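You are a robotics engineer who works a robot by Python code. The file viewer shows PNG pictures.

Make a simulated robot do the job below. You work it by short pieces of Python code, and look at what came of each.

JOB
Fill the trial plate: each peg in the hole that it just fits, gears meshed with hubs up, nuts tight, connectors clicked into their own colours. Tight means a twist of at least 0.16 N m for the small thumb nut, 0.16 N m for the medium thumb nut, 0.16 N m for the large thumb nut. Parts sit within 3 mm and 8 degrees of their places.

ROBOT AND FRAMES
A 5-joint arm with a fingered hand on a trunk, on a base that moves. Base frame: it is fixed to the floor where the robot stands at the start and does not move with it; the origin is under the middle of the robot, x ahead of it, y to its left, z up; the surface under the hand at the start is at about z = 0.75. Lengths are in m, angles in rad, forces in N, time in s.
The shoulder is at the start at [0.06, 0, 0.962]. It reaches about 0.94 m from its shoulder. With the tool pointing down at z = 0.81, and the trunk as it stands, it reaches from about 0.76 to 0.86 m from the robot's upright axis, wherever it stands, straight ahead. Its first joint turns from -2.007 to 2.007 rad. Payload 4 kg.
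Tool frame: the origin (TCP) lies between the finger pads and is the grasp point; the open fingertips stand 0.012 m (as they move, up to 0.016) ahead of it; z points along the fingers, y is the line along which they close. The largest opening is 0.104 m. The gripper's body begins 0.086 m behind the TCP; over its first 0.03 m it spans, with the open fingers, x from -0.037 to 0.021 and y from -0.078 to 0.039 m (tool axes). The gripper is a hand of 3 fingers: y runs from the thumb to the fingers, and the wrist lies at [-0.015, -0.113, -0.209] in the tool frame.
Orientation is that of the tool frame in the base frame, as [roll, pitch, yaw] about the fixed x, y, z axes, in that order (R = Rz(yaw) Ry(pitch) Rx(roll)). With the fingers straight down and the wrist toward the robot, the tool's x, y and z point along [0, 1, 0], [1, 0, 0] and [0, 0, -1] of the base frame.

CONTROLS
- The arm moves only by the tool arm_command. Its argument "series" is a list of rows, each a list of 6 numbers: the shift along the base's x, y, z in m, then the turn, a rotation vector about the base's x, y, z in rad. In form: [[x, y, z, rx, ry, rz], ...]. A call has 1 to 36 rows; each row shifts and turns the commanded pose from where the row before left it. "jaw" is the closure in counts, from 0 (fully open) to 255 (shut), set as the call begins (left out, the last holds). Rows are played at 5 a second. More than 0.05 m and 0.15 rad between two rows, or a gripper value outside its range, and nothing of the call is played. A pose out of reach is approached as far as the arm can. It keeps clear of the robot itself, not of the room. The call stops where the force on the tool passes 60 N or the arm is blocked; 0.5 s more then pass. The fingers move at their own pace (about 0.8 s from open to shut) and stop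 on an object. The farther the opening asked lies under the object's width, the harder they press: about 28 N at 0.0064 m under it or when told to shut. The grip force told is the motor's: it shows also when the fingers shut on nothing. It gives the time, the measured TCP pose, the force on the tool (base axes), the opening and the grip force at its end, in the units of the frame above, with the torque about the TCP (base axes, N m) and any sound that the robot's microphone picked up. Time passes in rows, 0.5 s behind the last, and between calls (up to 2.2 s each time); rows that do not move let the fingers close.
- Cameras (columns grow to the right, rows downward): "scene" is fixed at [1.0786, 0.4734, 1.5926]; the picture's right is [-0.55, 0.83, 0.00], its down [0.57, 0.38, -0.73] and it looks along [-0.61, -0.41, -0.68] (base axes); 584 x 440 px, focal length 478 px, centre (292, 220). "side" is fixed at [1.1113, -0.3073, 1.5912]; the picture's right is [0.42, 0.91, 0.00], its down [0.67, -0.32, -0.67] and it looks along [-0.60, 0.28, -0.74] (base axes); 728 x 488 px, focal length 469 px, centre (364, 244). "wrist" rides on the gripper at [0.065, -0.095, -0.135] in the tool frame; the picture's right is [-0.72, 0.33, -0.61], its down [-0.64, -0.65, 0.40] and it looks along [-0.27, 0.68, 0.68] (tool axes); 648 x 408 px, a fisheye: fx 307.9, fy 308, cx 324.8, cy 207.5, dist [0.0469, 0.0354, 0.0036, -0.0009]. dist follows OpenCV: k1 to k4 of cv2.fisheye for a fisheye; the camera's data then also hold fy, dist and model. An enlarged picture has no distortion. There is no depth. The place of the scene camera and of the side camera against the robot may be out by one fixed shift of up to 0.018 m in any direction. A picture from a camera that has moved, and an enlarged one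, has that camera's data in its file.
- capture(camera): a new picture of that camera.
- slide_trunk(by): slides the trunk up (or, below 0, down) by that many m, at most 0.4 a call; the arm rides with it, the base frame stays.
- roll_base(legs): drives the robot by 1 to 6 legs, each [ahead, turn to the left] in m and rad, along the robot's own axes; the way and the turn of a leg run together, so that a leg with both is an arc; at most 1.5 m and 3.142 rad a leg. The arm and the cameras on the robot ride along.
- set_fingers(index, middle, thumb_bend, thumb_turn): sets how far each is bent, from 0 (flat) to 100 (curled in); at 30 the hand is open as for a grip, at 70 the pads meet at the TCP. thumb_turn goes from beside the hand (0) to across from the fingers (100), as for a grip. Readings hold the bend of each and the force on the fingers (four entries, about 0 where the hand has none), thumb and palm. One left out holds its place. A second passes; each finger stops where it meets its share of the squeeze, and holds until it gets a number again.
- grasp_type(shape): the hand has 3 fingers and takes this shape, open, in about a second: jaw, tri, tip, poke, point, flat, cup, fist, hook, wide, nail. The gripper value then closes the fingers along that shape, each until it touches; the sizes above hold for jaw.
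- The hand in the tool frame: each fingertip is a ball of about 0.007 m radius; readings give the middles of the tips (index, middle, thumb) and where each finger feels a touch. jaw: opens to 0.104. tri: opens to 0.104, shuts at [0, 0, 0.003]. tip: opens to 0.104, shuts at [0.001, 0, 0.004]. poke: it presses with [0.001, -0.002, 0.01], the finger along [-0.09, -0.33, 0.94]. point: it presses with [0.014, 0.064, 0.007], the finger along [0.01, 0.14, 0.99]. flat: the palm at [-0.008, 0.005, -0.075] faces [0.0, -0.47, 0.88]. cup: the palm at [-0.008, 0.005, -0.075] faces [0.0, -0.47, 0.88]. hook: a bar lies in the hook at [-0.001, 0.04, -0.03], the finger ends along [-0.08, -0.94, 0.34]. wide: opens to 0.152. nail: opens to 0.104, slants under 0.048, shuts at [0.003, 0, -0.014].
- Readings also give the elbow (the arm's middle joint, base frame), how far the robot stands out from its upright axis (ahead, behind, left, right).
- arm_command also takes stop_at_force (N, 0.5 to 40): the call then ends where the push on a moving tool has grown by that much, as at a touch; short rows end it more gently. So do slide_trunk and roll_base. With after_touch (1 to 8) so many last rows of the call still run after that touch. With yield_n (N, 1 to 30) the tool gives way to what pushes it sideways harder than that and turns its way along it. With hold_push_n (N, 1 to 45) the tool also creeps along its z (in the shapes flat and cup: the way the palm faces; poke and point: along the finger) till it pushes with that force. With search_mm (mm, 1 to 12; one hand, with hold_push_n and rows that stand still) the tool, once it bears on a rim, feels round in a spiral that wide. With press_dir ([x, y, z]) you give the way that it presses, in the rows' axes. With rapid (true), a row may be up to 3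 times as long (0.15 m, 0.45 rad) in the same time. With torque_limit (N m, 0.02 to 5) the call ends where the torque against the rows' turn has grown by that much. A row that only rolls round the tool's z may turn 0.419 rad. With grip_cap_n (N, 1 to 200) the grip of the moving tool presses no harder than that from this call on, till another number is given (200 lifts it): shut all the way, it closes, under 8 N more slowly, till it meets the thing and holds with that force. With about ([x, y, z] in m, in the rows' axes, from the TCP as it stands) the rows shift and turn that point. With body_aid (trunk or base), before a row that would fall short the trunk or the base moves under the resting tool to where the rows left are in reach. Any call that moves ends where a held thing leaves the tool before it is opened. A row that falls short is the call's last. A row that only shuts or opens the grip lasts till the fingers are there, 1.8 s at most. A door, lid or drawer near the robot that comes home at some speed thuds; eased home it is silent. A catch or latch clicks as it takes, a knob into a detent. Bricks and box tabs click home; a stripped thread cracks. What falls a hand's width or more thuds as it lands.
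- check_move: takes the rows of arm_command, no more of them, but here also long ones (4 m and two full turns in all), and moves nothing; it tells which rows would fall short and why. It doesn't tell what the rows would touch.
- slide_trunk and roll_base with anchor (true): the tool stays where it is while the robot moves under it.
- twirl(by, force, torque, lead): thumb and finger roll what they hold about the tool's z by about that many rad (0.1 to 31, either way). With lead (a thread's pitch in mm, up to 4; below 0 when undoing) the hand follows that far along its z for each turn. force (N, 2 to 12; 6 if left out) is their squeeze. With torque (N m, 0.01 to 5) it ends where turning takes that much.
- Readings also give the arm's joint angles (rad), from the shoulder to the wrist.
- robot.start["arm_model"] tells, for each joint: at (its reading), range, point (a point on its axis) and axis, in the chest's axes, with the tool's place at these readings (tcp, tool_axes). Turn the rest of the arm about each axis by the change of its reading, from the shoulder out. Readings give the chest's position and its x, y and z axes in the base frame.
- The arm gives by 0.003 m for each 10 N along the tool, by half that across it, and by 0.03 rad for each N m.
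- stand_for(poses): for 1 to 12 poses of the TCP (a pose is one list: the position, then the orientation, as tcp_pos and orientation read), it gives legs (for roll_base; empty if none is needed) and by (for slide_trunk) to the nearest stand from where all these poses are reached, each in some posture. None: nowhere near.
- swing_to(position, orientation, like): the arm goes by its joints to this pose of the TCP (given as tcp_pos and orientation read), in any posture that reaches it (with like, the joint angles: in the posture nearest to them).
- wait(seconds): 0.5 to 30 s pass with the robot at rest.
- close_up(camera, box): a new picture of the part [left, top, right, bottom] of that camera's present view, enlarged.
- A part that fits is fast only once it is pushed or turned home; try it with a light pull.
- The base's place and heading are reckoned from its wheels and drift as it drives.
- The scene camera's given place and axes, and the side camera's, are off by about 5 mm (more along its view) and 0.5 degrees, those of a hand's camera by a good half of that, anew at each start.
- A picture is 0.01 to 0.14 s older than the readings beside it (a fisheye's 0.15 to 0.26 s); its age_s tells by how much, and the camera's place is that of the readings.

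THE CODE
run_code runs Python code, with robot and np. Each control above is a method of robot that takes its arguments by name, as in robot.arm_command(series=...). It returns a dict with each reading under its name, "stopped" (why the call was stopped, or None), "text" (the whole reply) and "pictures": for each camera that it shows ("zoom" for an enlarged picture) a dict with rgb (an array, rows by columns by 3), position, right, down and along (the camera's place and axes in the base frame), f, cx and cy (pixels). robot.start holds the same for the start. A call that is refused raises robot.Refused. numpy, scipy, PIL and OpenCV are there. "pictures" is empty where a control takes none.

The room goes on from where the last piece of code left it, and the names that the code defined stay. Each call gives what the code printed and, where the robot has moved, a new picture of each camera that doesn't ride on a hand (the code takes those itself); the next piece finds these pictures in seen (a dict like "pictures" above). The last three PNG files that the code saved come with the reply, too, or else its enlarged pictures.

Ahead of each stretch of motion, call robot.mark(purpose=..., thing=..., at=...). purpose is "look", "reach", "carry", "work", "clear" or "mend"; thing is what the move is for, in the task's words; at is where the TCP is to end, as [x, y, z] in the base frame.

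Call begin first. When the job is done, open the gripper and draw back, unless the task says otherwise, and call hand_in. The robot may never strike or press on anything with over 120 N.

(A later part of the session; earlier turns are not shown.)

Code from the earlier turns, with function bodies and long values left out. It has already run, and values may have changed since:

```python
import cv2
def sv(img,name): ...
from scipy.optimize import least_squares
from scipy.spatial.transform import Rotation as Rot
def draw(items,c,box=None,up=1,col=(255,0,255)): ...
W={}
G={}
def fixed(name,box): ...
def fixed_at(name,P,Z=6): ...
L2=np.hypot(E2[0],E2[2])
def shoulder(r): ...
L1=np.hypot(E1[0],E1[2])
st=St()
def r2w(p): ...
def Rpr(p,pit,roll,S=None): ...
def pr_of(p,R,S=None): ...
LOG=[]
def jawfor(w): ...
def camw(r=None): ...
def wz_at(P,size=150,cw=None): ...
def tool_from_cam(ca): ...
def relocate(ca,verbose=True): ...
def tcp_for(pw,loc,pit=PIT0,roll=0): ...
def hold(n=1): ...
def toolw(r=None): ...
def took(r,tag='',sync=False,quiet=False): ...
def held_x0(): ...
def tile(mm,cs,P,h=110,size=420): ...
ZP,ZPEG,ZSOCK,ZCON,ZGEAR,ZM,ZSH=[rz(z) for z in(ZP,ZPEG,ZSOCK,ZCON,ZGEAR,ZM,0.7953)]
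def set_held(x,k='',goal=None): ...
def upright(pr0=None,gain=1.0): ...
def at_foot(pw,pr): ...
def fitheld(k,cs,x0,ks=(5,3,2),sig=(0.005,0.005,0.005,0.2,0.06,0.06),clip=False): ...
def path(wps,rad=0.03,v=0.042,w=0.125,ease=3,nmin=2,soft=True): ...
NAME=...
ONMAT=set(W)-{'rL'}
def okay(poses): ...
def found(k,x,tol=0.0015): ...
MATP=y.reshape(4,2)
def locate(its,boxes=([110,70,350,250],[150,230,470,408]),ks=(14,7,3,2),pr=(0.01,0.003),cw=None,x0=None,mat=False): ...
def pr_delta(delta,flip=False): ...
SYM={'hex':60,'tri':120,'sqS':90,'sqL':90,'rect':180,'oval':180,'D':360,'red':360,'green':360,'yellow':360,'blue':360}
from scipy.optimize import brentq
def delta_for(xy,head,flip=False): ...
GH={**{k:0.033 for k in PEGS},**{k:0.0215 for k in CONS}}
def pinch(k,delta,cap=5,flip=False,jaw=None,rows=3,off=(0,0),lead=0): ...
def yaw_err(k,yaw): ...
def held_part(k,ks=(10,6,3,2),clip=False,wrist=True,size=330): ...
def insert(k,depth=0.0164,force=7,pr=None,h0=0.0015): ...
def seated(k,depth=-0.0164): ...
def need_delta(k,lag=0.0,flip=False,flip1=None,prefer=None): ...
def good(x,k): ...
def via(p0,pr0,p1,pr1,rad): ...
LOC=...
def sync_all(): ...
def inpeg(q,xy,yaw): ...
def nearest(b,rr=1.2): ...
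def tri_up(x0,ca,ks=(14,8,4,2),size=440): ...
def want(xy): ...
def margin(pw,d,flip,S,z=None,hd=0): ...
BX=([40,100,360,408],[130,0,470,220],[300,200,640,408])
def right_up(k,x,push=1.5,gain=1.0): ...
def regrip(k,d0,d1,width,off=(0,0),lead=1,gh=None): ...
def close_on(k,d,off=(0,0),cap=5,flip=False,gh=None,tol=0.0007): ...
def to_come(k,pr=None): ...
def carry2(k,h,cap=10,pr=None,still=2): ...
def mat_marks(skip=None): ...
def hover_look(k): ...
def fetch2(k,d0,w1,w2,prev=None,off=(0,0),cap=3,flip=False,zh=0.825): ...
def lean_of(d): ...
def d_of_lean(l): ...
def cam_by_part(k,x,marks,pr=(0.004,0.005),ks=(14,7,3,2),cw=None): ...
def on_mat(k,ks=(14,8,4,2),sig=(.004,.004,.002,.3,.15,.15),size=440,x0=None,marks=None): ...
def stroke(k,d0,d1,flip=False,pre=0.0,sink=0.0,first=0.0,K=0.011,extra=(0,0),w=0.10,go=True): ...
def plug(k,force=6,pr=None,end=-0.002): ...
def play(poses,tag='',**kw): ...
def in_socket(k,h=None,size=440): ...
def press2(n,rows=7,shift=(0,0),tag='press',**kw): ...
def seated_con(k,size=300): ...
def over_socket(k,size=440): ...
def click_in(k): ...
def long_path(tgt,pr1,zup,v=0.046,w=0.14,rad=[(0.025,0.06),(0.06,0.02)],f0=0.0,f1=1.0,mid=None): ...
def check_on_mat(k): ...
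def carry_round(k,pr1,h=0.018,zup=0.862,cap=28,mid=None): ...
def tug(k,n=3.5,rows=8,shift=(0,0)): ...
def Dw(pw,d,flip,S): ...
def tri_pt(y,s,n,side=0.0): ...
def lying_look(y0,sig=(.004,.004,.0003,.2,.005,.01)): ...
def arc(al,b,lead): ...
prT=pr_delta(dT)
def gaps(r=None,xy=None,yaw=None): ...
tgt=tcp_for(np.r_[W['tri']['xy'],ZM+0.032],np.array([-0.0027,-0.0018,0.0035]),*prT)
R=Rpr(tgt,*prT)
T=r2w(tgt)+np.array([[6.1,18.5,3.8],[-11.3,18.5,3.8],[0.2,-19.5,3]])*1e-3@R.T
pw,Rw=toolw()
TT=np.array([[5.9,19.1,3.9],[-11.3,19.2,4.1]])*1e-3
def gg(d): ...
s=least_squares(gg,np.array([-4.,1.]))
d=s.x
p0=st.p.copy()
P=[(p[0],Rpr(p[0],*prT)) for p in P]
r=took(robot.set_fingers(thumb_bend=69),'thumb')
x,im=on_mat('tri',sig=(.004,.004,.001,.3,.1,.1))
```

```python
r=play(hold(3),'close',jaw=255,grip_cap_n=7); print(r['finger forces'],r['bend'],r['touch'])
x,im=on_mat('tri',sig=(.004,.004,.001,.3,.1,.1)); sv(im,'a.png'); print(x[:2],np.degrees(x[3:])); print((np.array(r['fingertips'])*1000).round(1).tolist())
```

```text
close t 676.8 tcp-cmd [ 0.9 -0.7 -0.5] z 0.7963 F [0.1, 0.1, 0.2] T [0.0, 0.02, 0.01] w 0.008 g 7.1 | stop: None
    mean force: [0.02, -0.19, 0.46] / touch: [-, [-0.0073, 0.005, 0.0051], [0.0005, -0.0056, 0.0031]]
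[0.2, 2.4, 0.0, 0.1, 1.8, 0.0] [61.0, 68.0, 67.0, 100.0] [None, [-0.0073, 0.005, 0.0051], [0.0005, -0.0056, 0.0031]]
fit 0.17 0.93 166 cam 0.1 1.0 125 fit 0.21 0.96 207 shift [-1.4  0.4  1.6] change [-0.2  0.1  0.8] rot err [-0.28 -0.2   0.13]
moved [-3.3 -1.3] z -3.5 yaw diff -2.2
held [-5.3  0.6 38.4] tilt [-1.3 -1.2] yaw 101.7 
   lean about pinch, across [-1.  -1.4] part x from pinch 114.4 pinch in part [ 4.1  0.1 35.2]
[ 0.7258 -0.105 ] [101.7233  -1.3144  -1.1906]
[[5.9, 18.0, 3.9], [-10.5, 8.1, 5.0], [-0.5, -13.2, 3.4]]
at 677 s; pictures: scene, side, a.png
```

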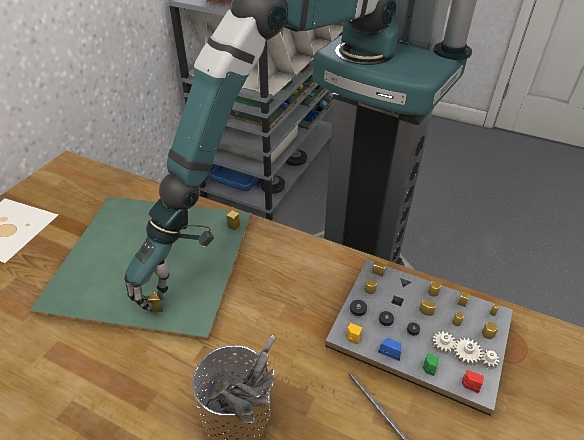

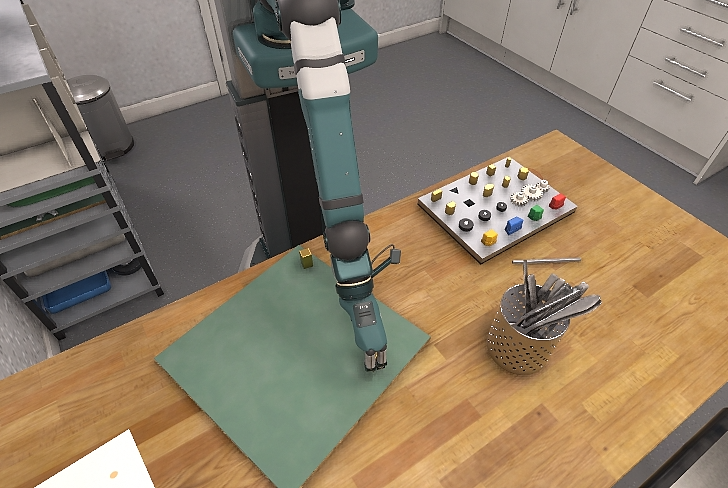

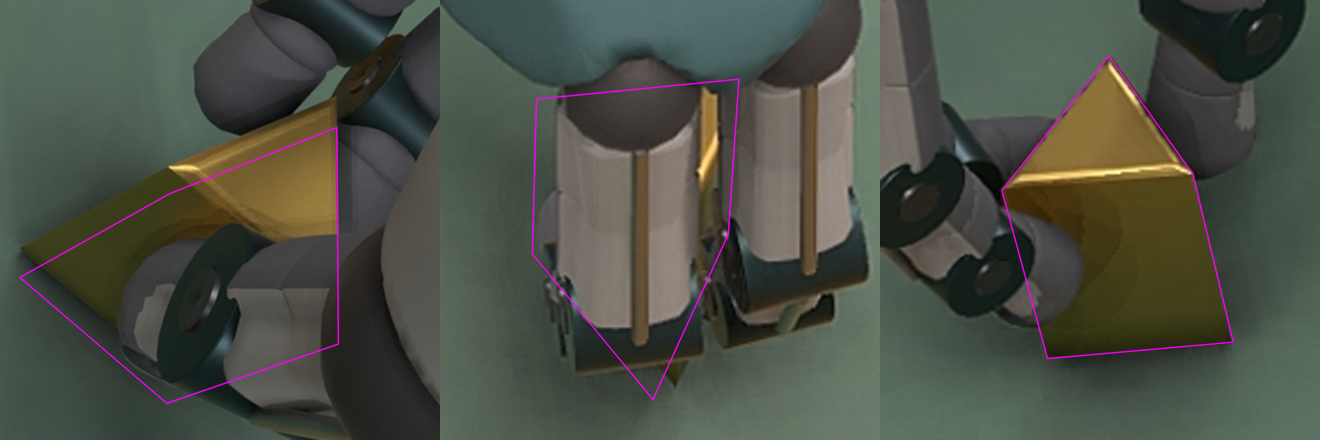

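```python
ca0=camw()
best=[]
for dx,dy in[(-0.002,0.003),(-0.001,0.002),(-0.003,0.003)]:
  for yw_ in (98,104):
    x0=np.r_[W['tri']['xy']+[dx,dy],ZM,np.radians(yw_),0,0]; mid=x0[:3]+[0,0,0.023]
    cs=[wz_at(mid,125,st.ca)]+[fixed_at(n,mid) for n in('side','scene')]
    xx,i,mm=fitheld('tri',cs,x0,ks=(14,8,4,2),sig=(.004,.004,.0005,.3,.1,.1)); print(xx[:3],np.degrees(xx[3:]).round(1)); best.append((i['inl']*i['n'],xx,mm,cs))
_,x,mm,cs=max(best,key=lambda b:b[0]); sv(tile(mm,cs,mid,h=125,size=520),'a.png')
```

```text
fit 0.2 0.83 360 [ 0.7282 -0.1022  0.7596] [103.2  -0.9  -1.9]
fit 0.19 0.82 361 [ 0.7282 -0.1022  0.7596] [103.2  -0.9  -1.9]
fit 0.33 0.76 409 [ 0.7287 -0.1026  0.7598] [103.3  -1.8  -2.9]
fit 0.29 0.76 417 [ 0.7287 -0.1026  0.7598] [103.3  -1.8  -2.9]
fit 0.18 0.82 357 [ 0.7281 -0.1021  0.7596] [103.2  -0.9  -1.9]
fit 0.2 0.82 357 [ 0.7281 -0.1021  0.7596] [103.2  -0.9  -1.9]
at 677 s; pictures: a.png
```

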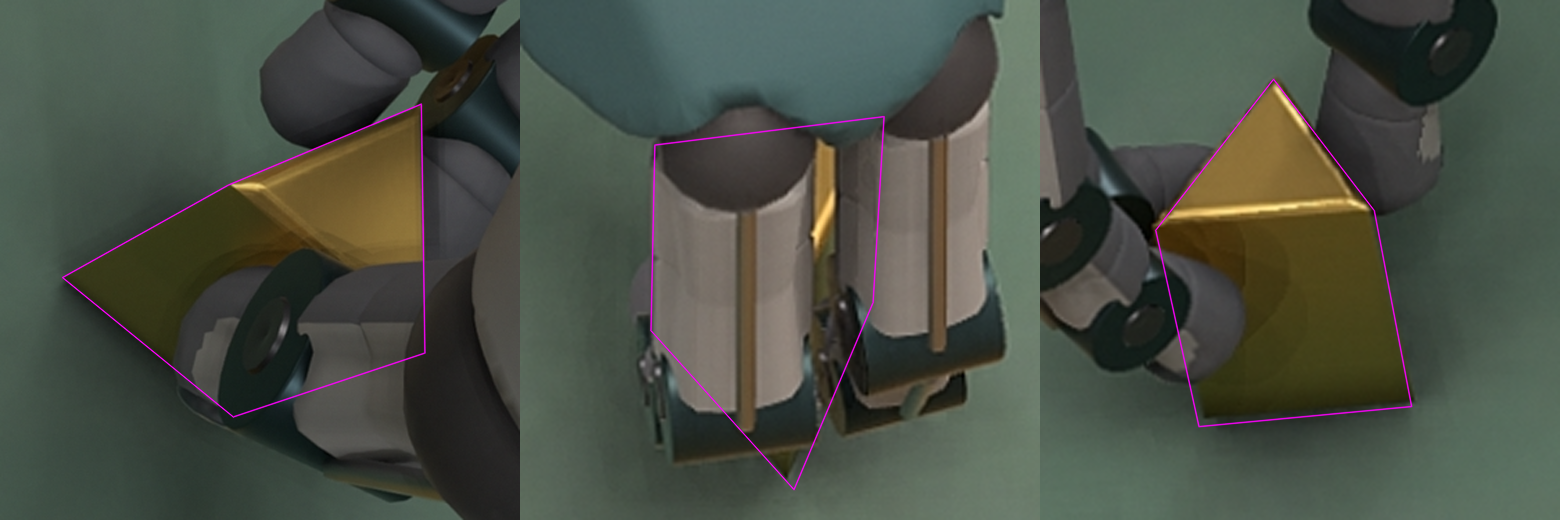

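```python
r=took(robot.wait(seconds=0.5),'wait'); print(r['finger forces'],r['bend'],r['touch']); print((np.array(r['fingertips'])*1000).round(1).tolist())
st.t=np.array([-0.0012,0.0003,0.0008])
x0=np.r_[0.7285,-0.1023,ZM,np.radians(103),np.radians(-1.5),np.radians(-2)]; mid=x0[:3]+[0,0,0.023]
ca=locate(mat_marks('tri'),boxes=BX[:2],mat=True,pr=(0.001,0.003)); print((tool_from_cam(ca)[0]-toolw()[0])*1000)
cs=[wz_at(mid,125,ca)]+[fixed_at(n,mid) for n in('side','scene')]
x,i,mm=fitheld('tri',cs,x0,ks=(14,8,4,2),sig=(.004,.004,.001,.3,.1,.1)); print(x[:3],np.degrees(x[3:]).round(1)); set_held(x)
sv(tile(mm,cs,mid,h=125,size=520),'a.png')
```

```text
wait t 677.3 tcp-cmd [ 0.  -1.4  1.1] z 0.7979 F [-0.1, 0.3, 0.8] T [0.02, 0.01, 0.01] w 0.0091 g 5.0 | stop: None
    mean force: [-0.07, 0.32, 0.0] / touch: [[0.0023, 0.0138, 0.0037], [-0.0078, 0.0062, 0.0048], [0.0002, -0.005, 0.0029]]
[3.1, 3.0, 0.0, 0.0, 4.9, 0.0] [62.0, 69.0, 67.0, 100.0] [[0.0023, 0.0138, 0.0037], [-0.0078, 0.0062, 0.0048], [0.0002, -0.005, 0.0029]]
[[6.0, 16.1, 4.0], [-11.8, 8.0, 3.9], [0.4, -9.4, 3.2]]
locate 0.1 1.0 93 [-0.4406 -0.4537 -0.1008]
fit 0.17 0.93 436 [ 0.7278 -0.1027  0.7601] [99.1 -1.4  1. ]
held [-2.6  2.2 35.9] tilt [-1.4  1. ] yaw 99.1
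at 677 s; pictures: scene, side, a.png
```

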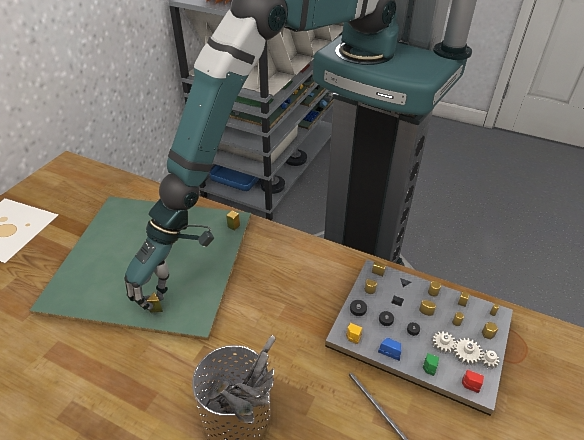

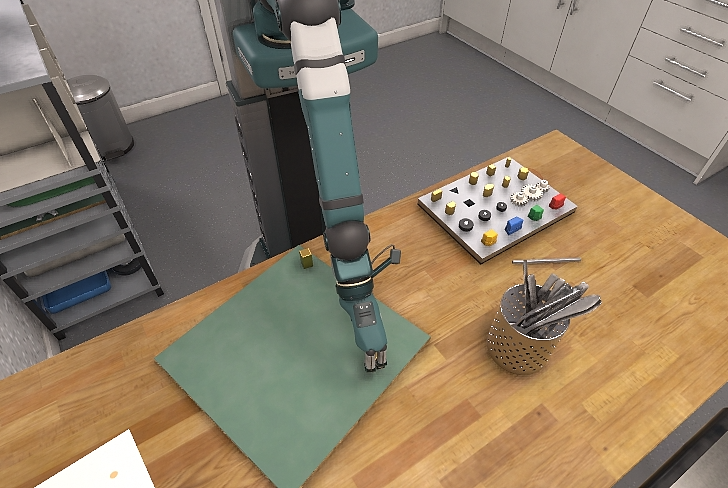

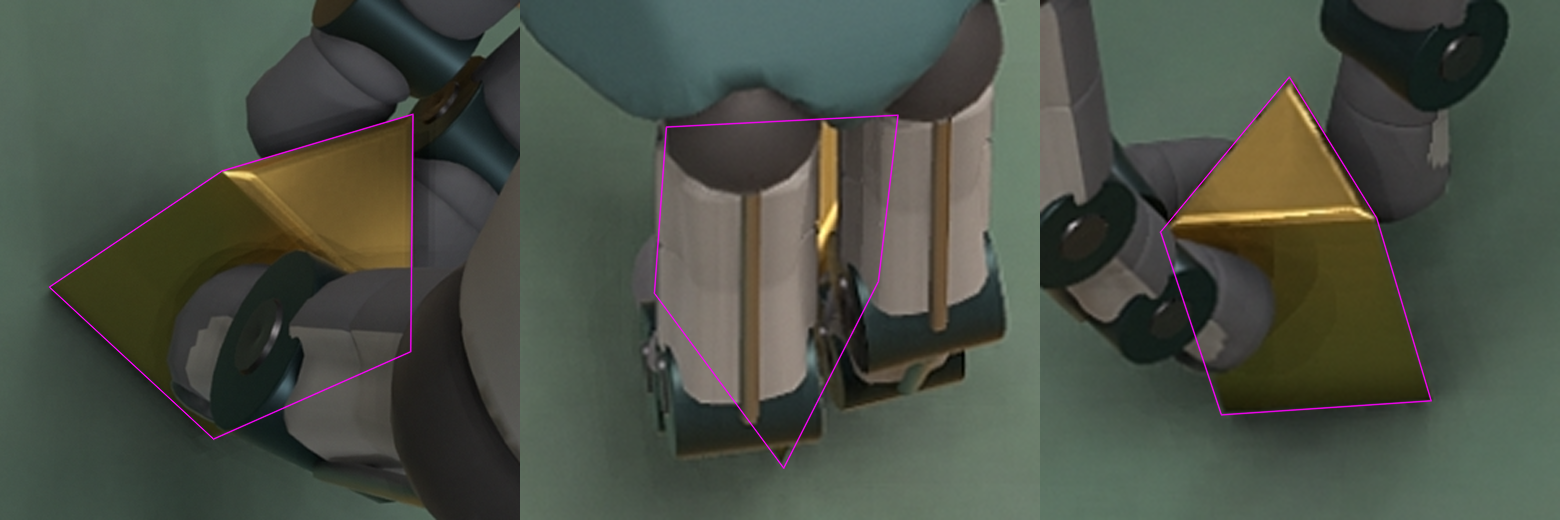

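```python
ONMAT.discard('tri')
p0=st.p.copy(); P=hold(2)+[(p0+[0,0,z*1e-3],st.R.copy()) for z in (1.5,4,7,10,12,12)]
robot.mark(purpose='carry',thing='triangular peg',at=[0.377,0.304,0.80])
r=play(P,'lift',jaw=255,grip_cap_n=9); print(r['finger forces'],r['bend'],r['touch']); print((np.array(r['fingertips'])*1000).round(1).tolist())
x0=held_x0(); mid=x0[:3]+[0,0,0.023]
ca=locate(mat_marks('tri'),boxes=BX[:2],mat=True,pr=(0.001,0.003)); print((tool_from_cam(ca)[0]-toolw()[0])*1000)
cs=[wz_at(mid,125,ca)]+[fixed_at(n,mid) for n in('side','scene')]
x,i,mm=fitheld('tri',cs,x0,ks=(14,8,4,2),sig=(.004,.004,.002,.3,.1,.1)); print(x[:3],np.degrees(x[3:]).round(1)); set_held(x)
sv(tile(mm,cs,mid,h=125,size=520),'a.png')
```

```text
lift t 679.0 tcp-cmd [ 0.  -1.   1.5] z 0.8103 F [0.3, 0.4, -0.4] T [-0.01, 0.02, 0.03] w 0.0083 g 8.9 | stop: None
    touch: [[0.0033, 0.0126, 0.0028], [-0.0067, 0.0067, 0.0046], [-0.0003, -0.0041, 0.0037]]
[5.7, 6.0, 0.0, 0.0, 8.1, 0.0] [63.0, 69.0, 68.0, 100.0] [[0.0033, 0.0126, 0.0028], [-0.0067, 0.0067, 0.0046], [-0.0003, -0.0041, 0.0037]]
[[6.8, 16.1, 4.6], [-11.4, 9.8, 4.2], [0.5, -9.4, 2.7]]
locate 0.12 1.0 87 [-0.4191 -0.0133 -0.0384]
fit 0.16 0.94 445 [ 0.7285 -0.102   0.7724] [98.  -0.5  0.8]
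held [-1.7  2.7 35.6] tilt [-0.5  0.8] yaw 98.0
at 679 s; pictures: scene, side, a.png
```

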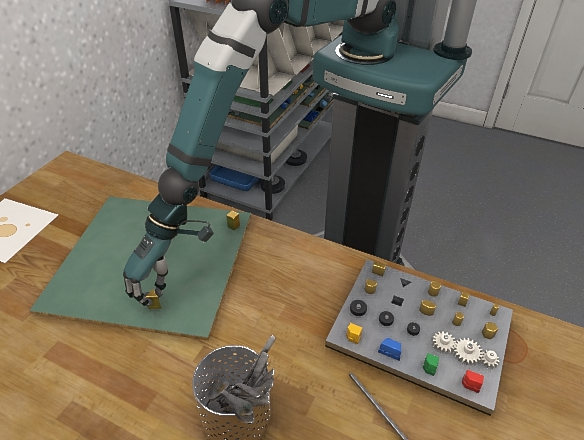

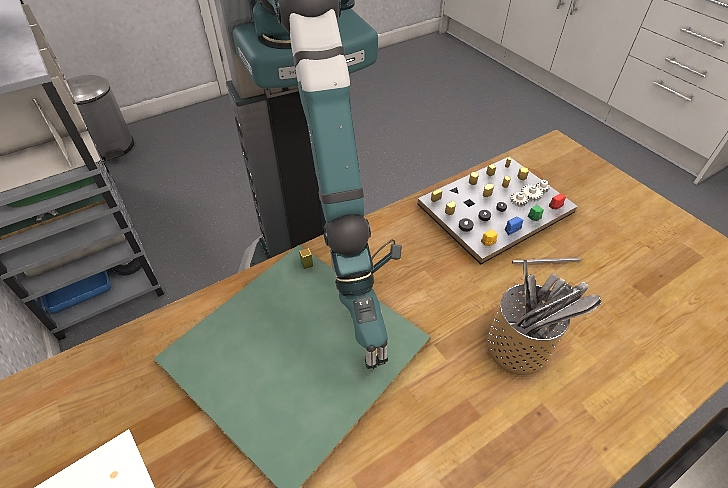

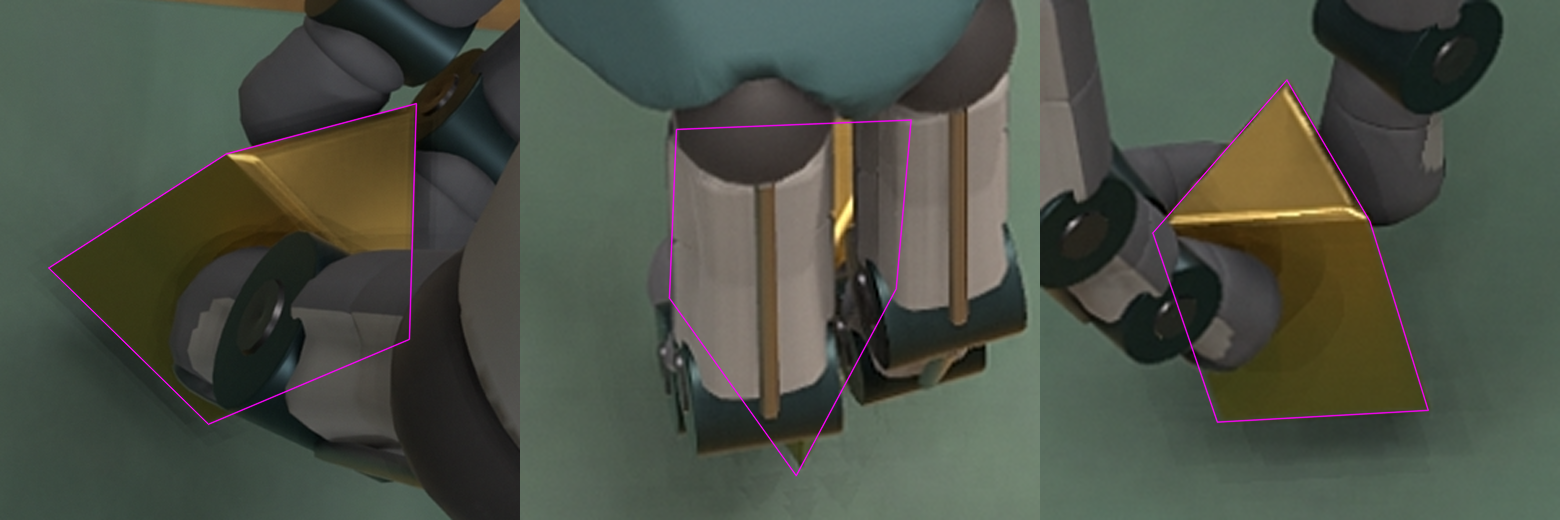

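```python
print(SYM['tri'], 'now pr',pr_of(st.p,st.R),'upright',upright())
prU=upright()
def yaw_from(S,pr):
    keep=st.S.copy(); st.S=np.array(S); p,R=at_foot(np.r_[G['tri']['xy'],ZP],pr); st.S=keep
    Q=R@st.hR; return yaw_err('tri',np.arctan2(Q[1,0],Q[0,0]))
for bx in (-0.26,-0.28,-0.30,-0.32,-0.34,-0.36):
    for nm,pr_ in(('now',pr_of(st.p,st.R)),('up',prU)):
        by=brentq(lambda y:yaw_from([bx+0.06,y,st.S[2]],pr_),-0.1,0.2); S=np.array([bx+0.06,by,st.S[2]])
        th=2*np.arctan2(by,-bx); Rr=-bx/2/np.sin(th)
        print(nm,bx,round(by,3),'theta',np.degrees(th).round(1),'leg',round(Rr*th,3),'r',np.linalg.norm(G['tri']['xy']-S[:2]).round(3),
          [margin(np.r_[G['tri']['xy'],.79],0,False,S)]+[margin(np.r_[W['sqL']['xy'],z],d,False,S) for d in(13,-13) for z in(.79,.85)]+[margin(np.r_[G['sqL']['xy'],z],-13,False,S) for z in(.78,.86)], round(Dw(np.r_[G['sqL']['xy'],.78],-13,False,S),3),round(L1+L2,3))
im=seen['side']['rgb'].copy(); c=fixed('side') if False else None
```

```text
120 now pr (np.float64(2.495158273588749), np.float64(0.05466114295780537)) upright (np.float64(2.4824682378738316), np.float64(0.07388159585765387))
now -0.26 0.08 theta 34.3 leg 0.138 r 0.619 ['3:+1.01', '3:+1.25', '3:+1.15', '3:+1.22', '3:+1.12', '3:+1.25', '3:+1.12'] 0.595 0.698
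up -0.26 0.069 theta 29.8 leg 0.136 r 0.623 ['3:+1.03', '3:+1.23', '3:+1.13', '3:+1.20', '3:+1.10', '3:+1.26', '3:+1.14'] 0.599 0.698
now -0.28 0.073 theta 29.3 leg 0.146 r 0.64 ['3:+1.10', '3:+1.20', '3:+1.23', '3:+1.22', '3:+1.20', '3:+1.17', '3:+1.22'] 0.615 0.698
up -0.28 0.062 theta 24.8 leg 0.144 r 0.644 ['3:+1.12', '3:+1.21', '3:+1.22', '3:+1.24', '3:+1.19', '3:+1.14', '3:+1.24'] 0.618 0.698
now -0.3 0.066 theta 24.8 leg 0.155 r 0.661 ['3:+1.20', '3:+1.10', '3:+1.20', '3:+1.13', '3:+1.24', '3:+1.04', '3:+1.19'] 0.634 0.698
up -0.3 0.054 theta 20.4 leg 0.153 r 0.666 ['3:+1.22', '3:+1.12', '3:+1.22', '3:+1.15', '3:+1.25', '3:+1.01', '3:+1.17'] 0.638 0.698
now -0.32 0.059 theta 20.8 leg 0.164 r 0.683 ['3:+1.22', '3:+0.98', '3:+1.10', '3:+1.02', '3:+1.14', '3:+0.89', '3:+1.06'] 0.654 0.698
up -0.32 0.047 theta 16.5 leg 0.162 r 0.687 ['3:+1.19', '3:+1.00', '3:+1.12', '3:+1.04', '3:+1.16', '3:+0.86', '3:+1.03'] 0.658 0.698
now -0.34 0.052 theta 17.3 leg 0.173 r 0.704 ['3:+1.10', '3:+0.85', '3:+0.98', '3:+0.89', '3:+1.02', '3:+0.70', '3:+0.91'] 0.674 0.698
up -0.34 0.039 theta 13.1 leg 0.171 r 0.708 ['3:+1.07', '3:+0.88', '3:+1.01', '3:+0.92', '3:+1.04', '3:+0.65', '3:+0.88'] 0.678 0.698
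now -0.36 0.044 theta 14.1 leg 0.182 r 0.725 ['3:+0.96', '3:+0.69', '3:+0.85', '3:+0.74', '3:+0.89', '3:+0.38', '3:+0.72'] 0.694 0.698
up -0.36 0.031 theta 10.0 leg 0.181 r 0.73 ['3:+0.92', '3:+0.72', '3:+0.87', '3:+0.77', '3:+0.92', None, '3:+0.67'] 0.699 0.698
at 679 s; pictures: none, as the robot has not moved
```

```python
print(MATP.round(3).tolist())
tgt=st.p+[0,0,0.072]
P=path([(tgt,)+tuple(prU)],v=0.022,ease=2,soft=False)
robot.mark(purpose='carry',thing='triangular peg',at=[0.377,0.304,0.80])
r=play(P,'lift'); print(r['finger forces'])
off0=np.array(r['tcp_pos'])-st.p; S_old=st.S.copy(); r_old=r
if r['finger forces'][4]>4 and not r['stopped']:
    th=np.radians(24.8)
    r=robot.roll_base(legs=[[-0.1444,-float(th)],[-0.1444,float(th)]]); st.r=r; print(r['text'])
```

```text
[[0.373, -0.124], [0.533, -0.479], [0.879, -0.323], [0.719, 0.032]]
lift t 680.7 tcp-cmd [-0.4 -0.6 -0.1] z 0.8807 F [-0.4, 0.2, -1.0] T [0.0, 0.04, -0.01] w 0.0083 g 8.7 | stop: None
    touch: [[0.0026, 0.0135, 0.0029], [-0.0066, 0.0074, 0.0051], [0.0004, -0.0036, 0.0033]]
[5.5, 6.0, 0.0, 0.1, 8.2, 0.0]
time: 683.8
tcp_pos: [0.4457, -0.0438, 0.8818]
orientation: [3.127, -0.047, 1.33]
contact_force: [0.1, 0.2, -1.7]
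ft_torque: [0.02, 0.0, -0.01]
gripper_width: 0.0083
grasp_force: 8.9
shape: jaw
bend: [63.0, 69.0, 68.0, 100.0]
finger forces: [5.6, 5.9, 0.0, 0.0, 7.9, 0.0]
fingertips: [[0.0068, 0.0161, 0.0046], [-0.0113, 0.008, 0.0043], [0.0005, -0.0094, 0.0027]]
touch: [[0.0028, 0.0122, 0.0037], [-0.0061, 0.0068, 0.005], [0.0003, -0.0035, 0.003]]
joint angles: [0.178, 1.042, 0.0, 1.459, 0.0, -0.021, 0.077]
elbow: [0.0878, 0.0041, 1.3486]
trunk travel left (down, up): [-0.724, 0.266]
robot x, y, heading: [-0.2785, 0.0576, -0.003]
stands out: [0.77, 0.286, 0.326, 0.326]
chest position: [-0.2784, 0.0615, 1.2115]
chest axes: [[1.0, -0.0036, 0.0003], [0.0036, 1.0, -0.0003], [-0.0003, 0.0003, 1.0]]
at 684 s; pictures: scene, side
```

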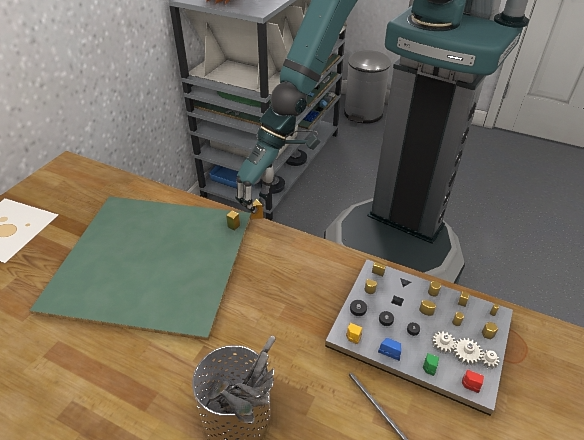

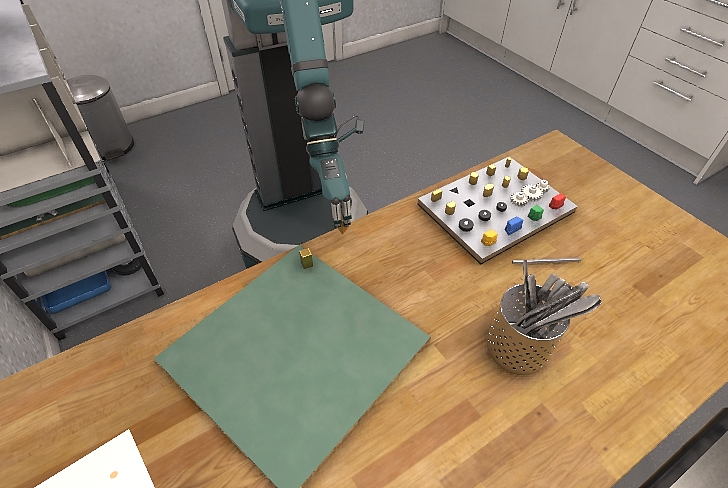

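```python
print('old',r_old['tcp_pos'],r_old['orientation'],r_old['joint angles'],r_old['robot x, y, heading'],r_old['chest position'],r_old['chest axes'],'S',S_old)
LOG.append(('drive',{k:v for k,v in r.items() if k!='pictures'},st.p.copy(),st.R.copy()))
st.S=shoulder(r); st.S[2]=S_old[2]; print(st.S, S_old+np.array(r['tcp_pos'])-np.array(r_old['tcp_pos']))
sync_all(); print('pr measured',pr_of(st.p,st.R),prU)
w=robot.capture(camera='wrist')['pictures']['wrist']; sv(w['rgb'],'a.png'); print(BX)
```

```text
old [0.7244, -0.1012, 0.8807] [3.126, -0.048, 1.334] [0.178, 1.044, 0.0, 1.457, 0.0, -0.021, 0.077] [0.0025, 0.0001, -0.003] [0.0013, 0.0004, 1.212] [[1.0, 0.0, -0.0002], [0.0, 1.0, 0.0], [0.0002, 0.0, 1.0]] S [0.0596 0.0011 1.211 ]
[-0.2184  0.0613  1.211 ] [-0.2191  0.0585  1.2121]
pr measured (np.float64(2.479816693488432), np.float64(0.07370600533090924)) (np.float64(2.4824682378738316), np.float64(0.07388159585765387))
([40, 100, 360, 408], [130, 0, 470, 220], [300, 200, 640, 408])
at 684 s; pictures: a.png
```

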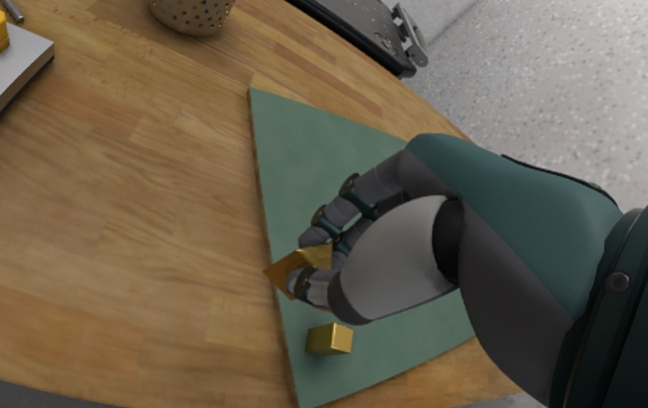

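```python
st.S=np.array([-0.2187,0.0597,1.211]); st.R=Rpr(st.p,*prU); st.t=np.array([-0.0015,-0.0003,0.0007])
ca=locate(mat_marks('tri'),boxes=BX,mat=True,ks=(24,14,7,3,2),pr=(0.01,0.01))
pw,Rw=tool_from_cam(ca); print(pw, (st.p-pw)*1000, np.degrees(Rot.from_matrix(st.R@Rw.T).as_rotvec()).round(2))
mm,cs=st.dbg; sv(np.hstack([cv2.resize(draw(mm,c),(500,480)) for c in cs]),'a.png')
```

```text
locate 0.06 0.99 193 [ 0.4461 -0.0422  0.8793] [-0.3936 -1.6203  2.4652] [ 0.1   0.39 -0.11]
at 684 s; pictures: a.png
```

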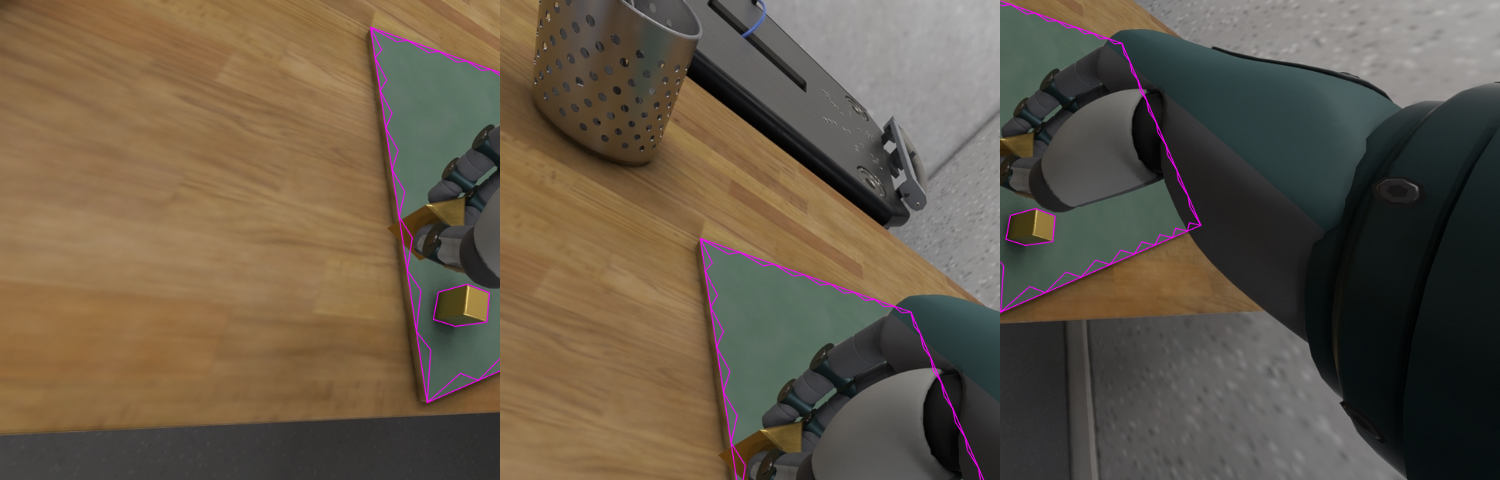

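```python
relocate(ca)
to_come('tri',prU)
tgt=tcp_for(np.r_[G['tri']['xy'],ZP+0.009],st.hp,*prU)
P=path([(np.r_[tgt[:2],st.p[2]-0.004],)+tuple(prU),(tgt,)+tuple(prU)],rad=0.03,v=0.035); P+=P[-1:]*2
for p,R in P: print((r2w(p+R@st.hp)).round(3),end=' ')
if okay(P):
    robot.mark(purpose='carry',thing='triangular peg',at=[float(v) for v in tgt-[0,0,0.009]])
    r=play(P,'carry'); print(r['finger forces'])
    x,im=held_part('tri',size=480); sv(im,'a.png')
```

```text
shift [-0.4 -1.6  2.5] change [ 1.1 -1.3  1.8] rot err [-0.1  -0.39  0.11]
yaw error to come 0.0
[ 0.448 -0.036  0.844] [ 0.444 -0.017  0.843] [0.438 0.012 0.843] [0.431 0.046 0.843] [0.424 0.08  0.842] [0.417 0.113 0.842] [0.41  0.147 0.842] [0.403 0.181 0.841] [0.396 0.214 0.841] [0.389 0.248 0.84 ] [0.382 0.282 0.839] [0.377 0.303 0.817] [0.377 0.304 0.795] [0.377 0.304 0.785] [0.377 0.304 0.783] [0.377 0.304 0.783] [0.377 0.304 0.783] carry t 687.3 tcp-cmd [-0.4  0.1 -0.9] z 0.8198 F [-0.3, -0.1, -1.8] T [0.02, 0.0, -0.01] w 0.0074 g 8.8 | stop: None
    mean force: [-0.42, 0.15, -1.55] / touch: [[0.0032, 0.0126, 0.0031], [-0.0069, 0.0064, 0.0037], [-0.0017, -0.0026, 0.0031]]
[5.3, 5.4, 0.1, 0.1, 7.6, 0.0]
locate 0.33 0.86 1355 shift [ 0.5 -1.3  1.2] change [ 0.9  0.3 -1.3] rot err [-0.05 -0.01  0.11]
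fit 0.21 0.95 456 held [-1.   3.  35.7] tilt [1.1 2.1] yaw 128.1 ('off', array([-0.9,  0.4]), 'h', np.float64(10.2))
yaw error 0.2
at 687 s; pictures: scene, side, a.png
```

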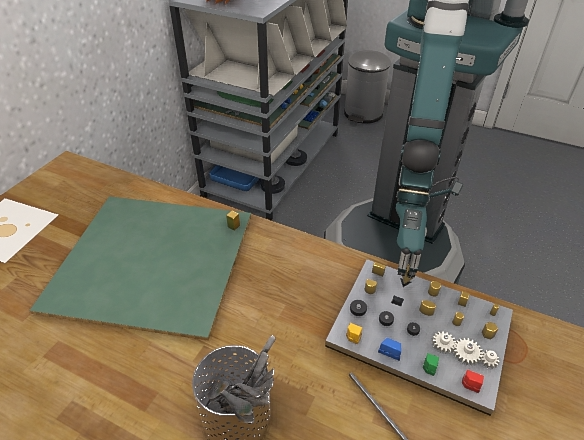

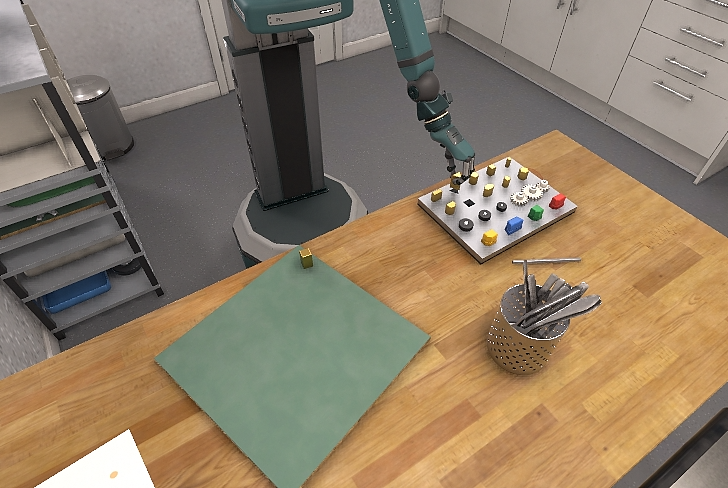

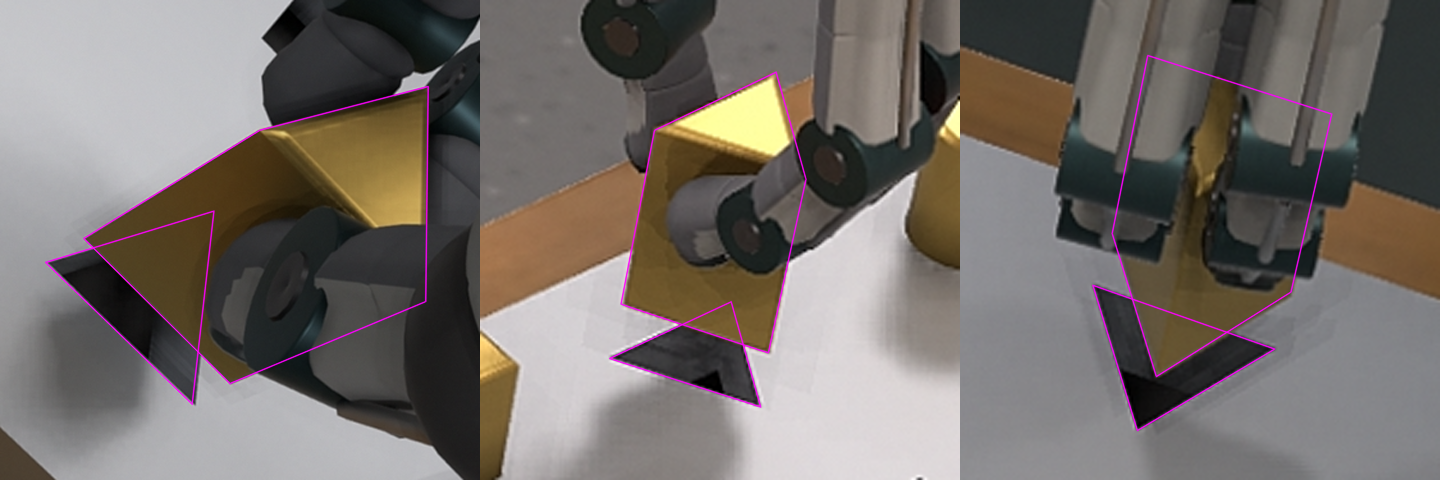

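```python
print(GH['tri'])
if good(x,'tri'):
    ft=insert('tri',h0=0.002)
    print(st.r['finger forces'])
    x,im=held_part('tri',ks=(6,3,2),clip=True,wrist=False,size=480); sv(im,'a.png')
```

```text
0.033
left: lean about pinch, across, yaw [1.6 0.  0.4]
insert t 690.7 tcp-cmd [ 0.1  1.3 -0.1] z 0.7929 F [0.0, -0.8, 2.5] T [-0.03, 0.01, -0.01] w 0.0078 g 9.4 | stop: None
    touch: [[0.0024, 0.0137, 0.0028], [-0.0075, 0.0063, 0.0054], [-0.0007, -0.0034, 0.0028]]
   tips [[0.0068, 0.0161, 0.0046], [-0.0127, 0.0081, 0.0039], [0.0, -0.009, 0.0024]] ff [5.6, 6.1, 0.0, 0.0, 8.1, 0.1] bend [63.0, 69.0, 68.0, 100.0]
   foot at -17.4
[5.6, 6.1, 0.0, 0.0, 8.1, 0.1]
fit 0.12 0.99 100 held [-2.   3.5 34.4] tilt [ 0.1 -0.6] yaw 127.1 ('off', array([0.5, 0.1]), 'h', np.float64(-16.2))
yaw error -0.7
at 691 s; pictures: scene, side, a.png
```

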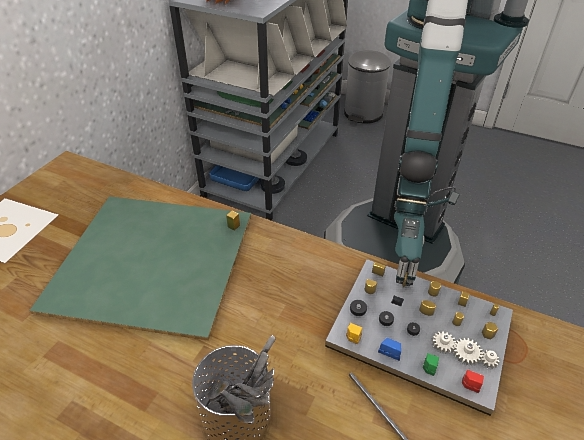

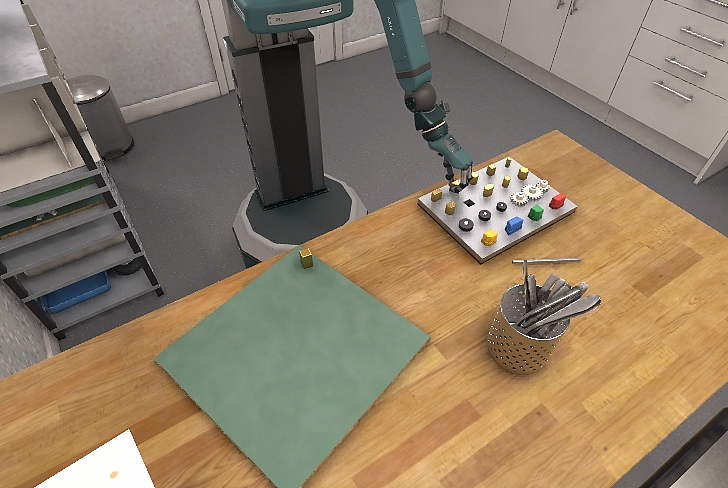

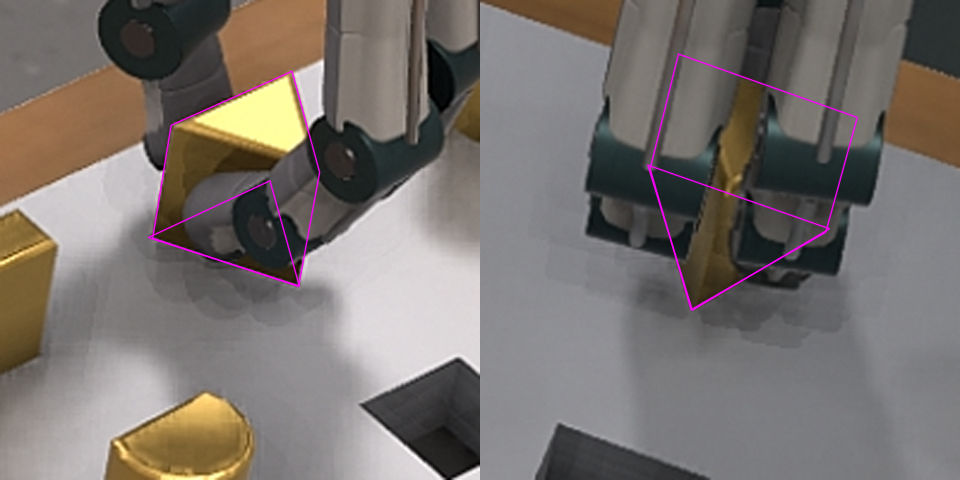

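```python
k='sqL'; d0=delta_for(W[k]['xy'],W[k]['yaw']); print('d0',np.degrees(d0))
pr=pr_delta(d0); tgt=tcp_for(np.r_[W[k]['xy'],ZM+GH[k]],LOC,*pr); hv=np.r_[tgt[:2],0.83+st.t[2]]
wps,rr=via(np.r_[st.p[:2],0.852],pr_of(st.p,st.R),np.r_[hv[:2],0.852],pr,[(0.022,0.06),(0.08,0.02)])
P=hold(2)+path(wps+[(hv,)+tuple(pr)],rad=rr,v=0.046)
for p,R in P: print(p.round(3),end=' ')
if okay(P):
    robot.mark(purpose='reach',thing=NAME[k],at=[float(v) for v in tgt])
    r=play(P,'reach',jaw=jawfor(0.032))
    if not r['stopped']:
        r=took(robot.grasp_type(shape='tip'),'tip')
        a=seated('tri'); b,x=hover_look(k); sv(np.hstack([cv2.resize(a,(660,330)),b]),'a.png'); print(found(k,x))
```

```text
d0 15.116734106801955
[0.373 0.302 0.793] [0.373 0.302 0.793] [0.373 0.302 0.802] [0.373 0.302 0.825] [0.377 0.279 0.849] [0.383 0.237 0.852] [0.39  0.196 0.852] [0.396 0.154 0.852] [0.403 0.113 0.852] [0.41  0.071 0.852] [0.416 0.03  0.852] [ 0.423 -0.012  0.852] [ 0.429 -0.054  0.852] [ 0.436 -0.095  0.85 ] [ 0.44  -0.12   0.843] [ 0.441 -0.128  0.834] [ 0.441 -0.129  0.831] reach t 695.2 tcp-cmd [-1.8  0.7  0.3] z 0.8315 F [-0.1, 0.8, -0.6] T [0.03, -0.02, 0.0] w 0.0334 g 0.0 | stop: None
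tip t 696.1 tcp-cmd [-1.8  0.7  0.6] z 0.8318 F [-0.4, 0.0, 0.1] T [-0.02, 0.02, 0.01] w 0.0995 g 0.1 | stop: None
fit 0.13 0.95 203 tri off [0.3 0.1] foot -17.0 yaw -0.5 tilt [-0.9 -1.2]
locate 0.1 1.0 243 shift [ 0.8 -2.5  1.4] change [ 0.3 -1.2  0.2] rot err [-0.02 -0.22  0.08]
part [ 0.2 -0.1] -0.0 1.0 333
True
at 696 s; pictures: scene, side, a.png
```

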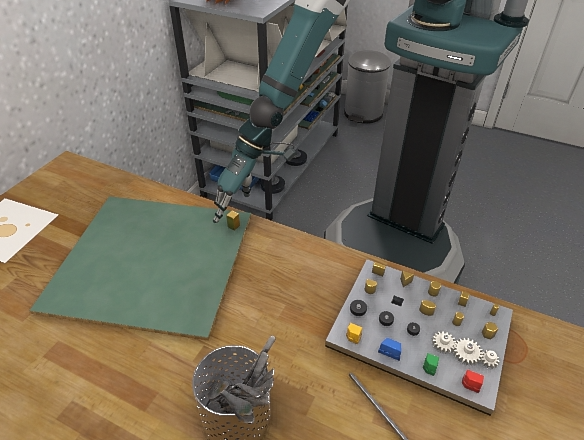

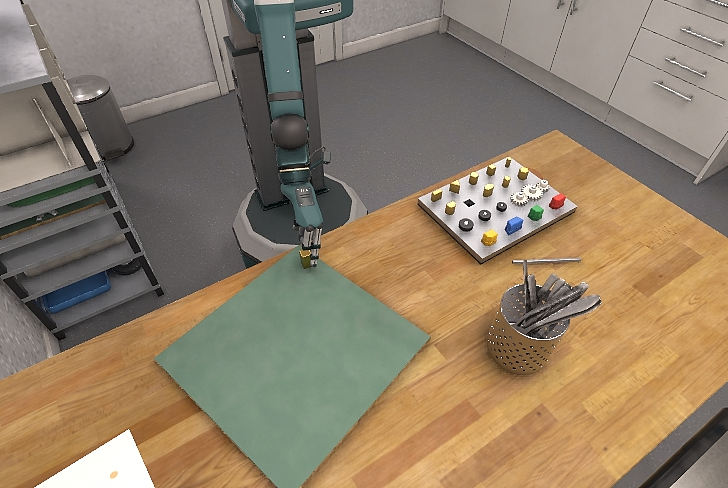

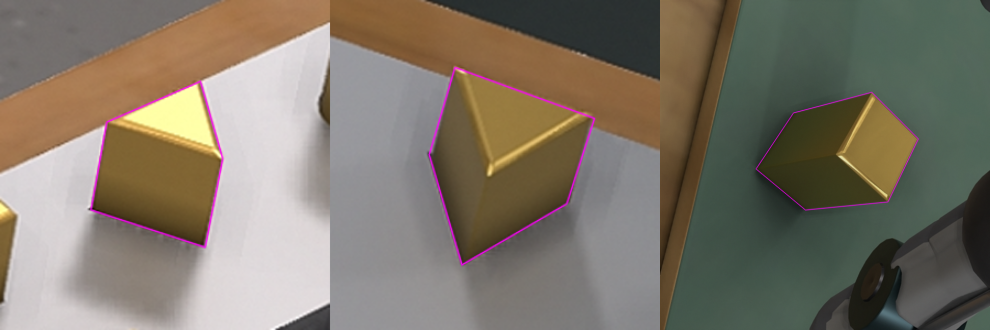

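```python
W[k]['xy']=x[:2].copy()
r=pinch(k,d0,cap=4.5,jaw=jawfor(0.032),lead=1)
if r:
    x,im=on_mat(k); sv(im,'a.png'); W[k]['xy']=x[:2].copy(); W[k]['yaw']=x[3]
    d1=need_delta(k,prefer=np.radians(-12)); print('d1',np.degrees(d1))
```

```text
down t 698.8 tcp-cmd [-0.2  1.2 -0.4] z 0.7975 F [1.2, -0.9, 0.3] T [0.04, 0.0, 0.0] w 0.0327 g 0.0 | stop: None
close t 700.5 tcp-cmd [-0.2  1.2 -0.4] z 0.7975 F [-0.3, 0.0, 0.1] T [-0.03, 0.0, -0.02] w 0.0167 g 4.4 | stop: None
    mean force: [0.34, 0.01, -0.11] / touch: [[0.0004, 0.0081, 0.0035], -, [-0.0003, -0.0139, 0.0028]]
   tips [[0.0009, 0.0126, 0.004], [-0.0093, -0.0039, -0.0535], [0.0002, -0.0203, 0.003]] ff [4.4, 0.0, 0.0, 0.1, 4.3, 0.0] bend [65.0, 97.0, 62.0, 100.0]
held [ 6.8 -2.1 35.8] tilt [0. 0.] yaw -1.1 
fit 0.22 0.95 219 cam 0.14 1.0 339 fit 0.12 0.97 541 shift [ 0.2 -2.3  0.8] change [-0.7  0.2 -0.6] rot err [-0.29 -0.12  0.03]
moved [-0.1  0.1] z -0.0 yaw diff -0.0
held [ 7.2 -2.8 36.4] tilt [-0.1 -0.1] yaw -1.2 
   lean about pinch, across [-0.1 -0.1] part x from pinch -0.0 pinch in part [ 0.8 -0.3 33.6]
d1 -11.160389155857267
at 701 s; pictures: scene, side, a.png
```

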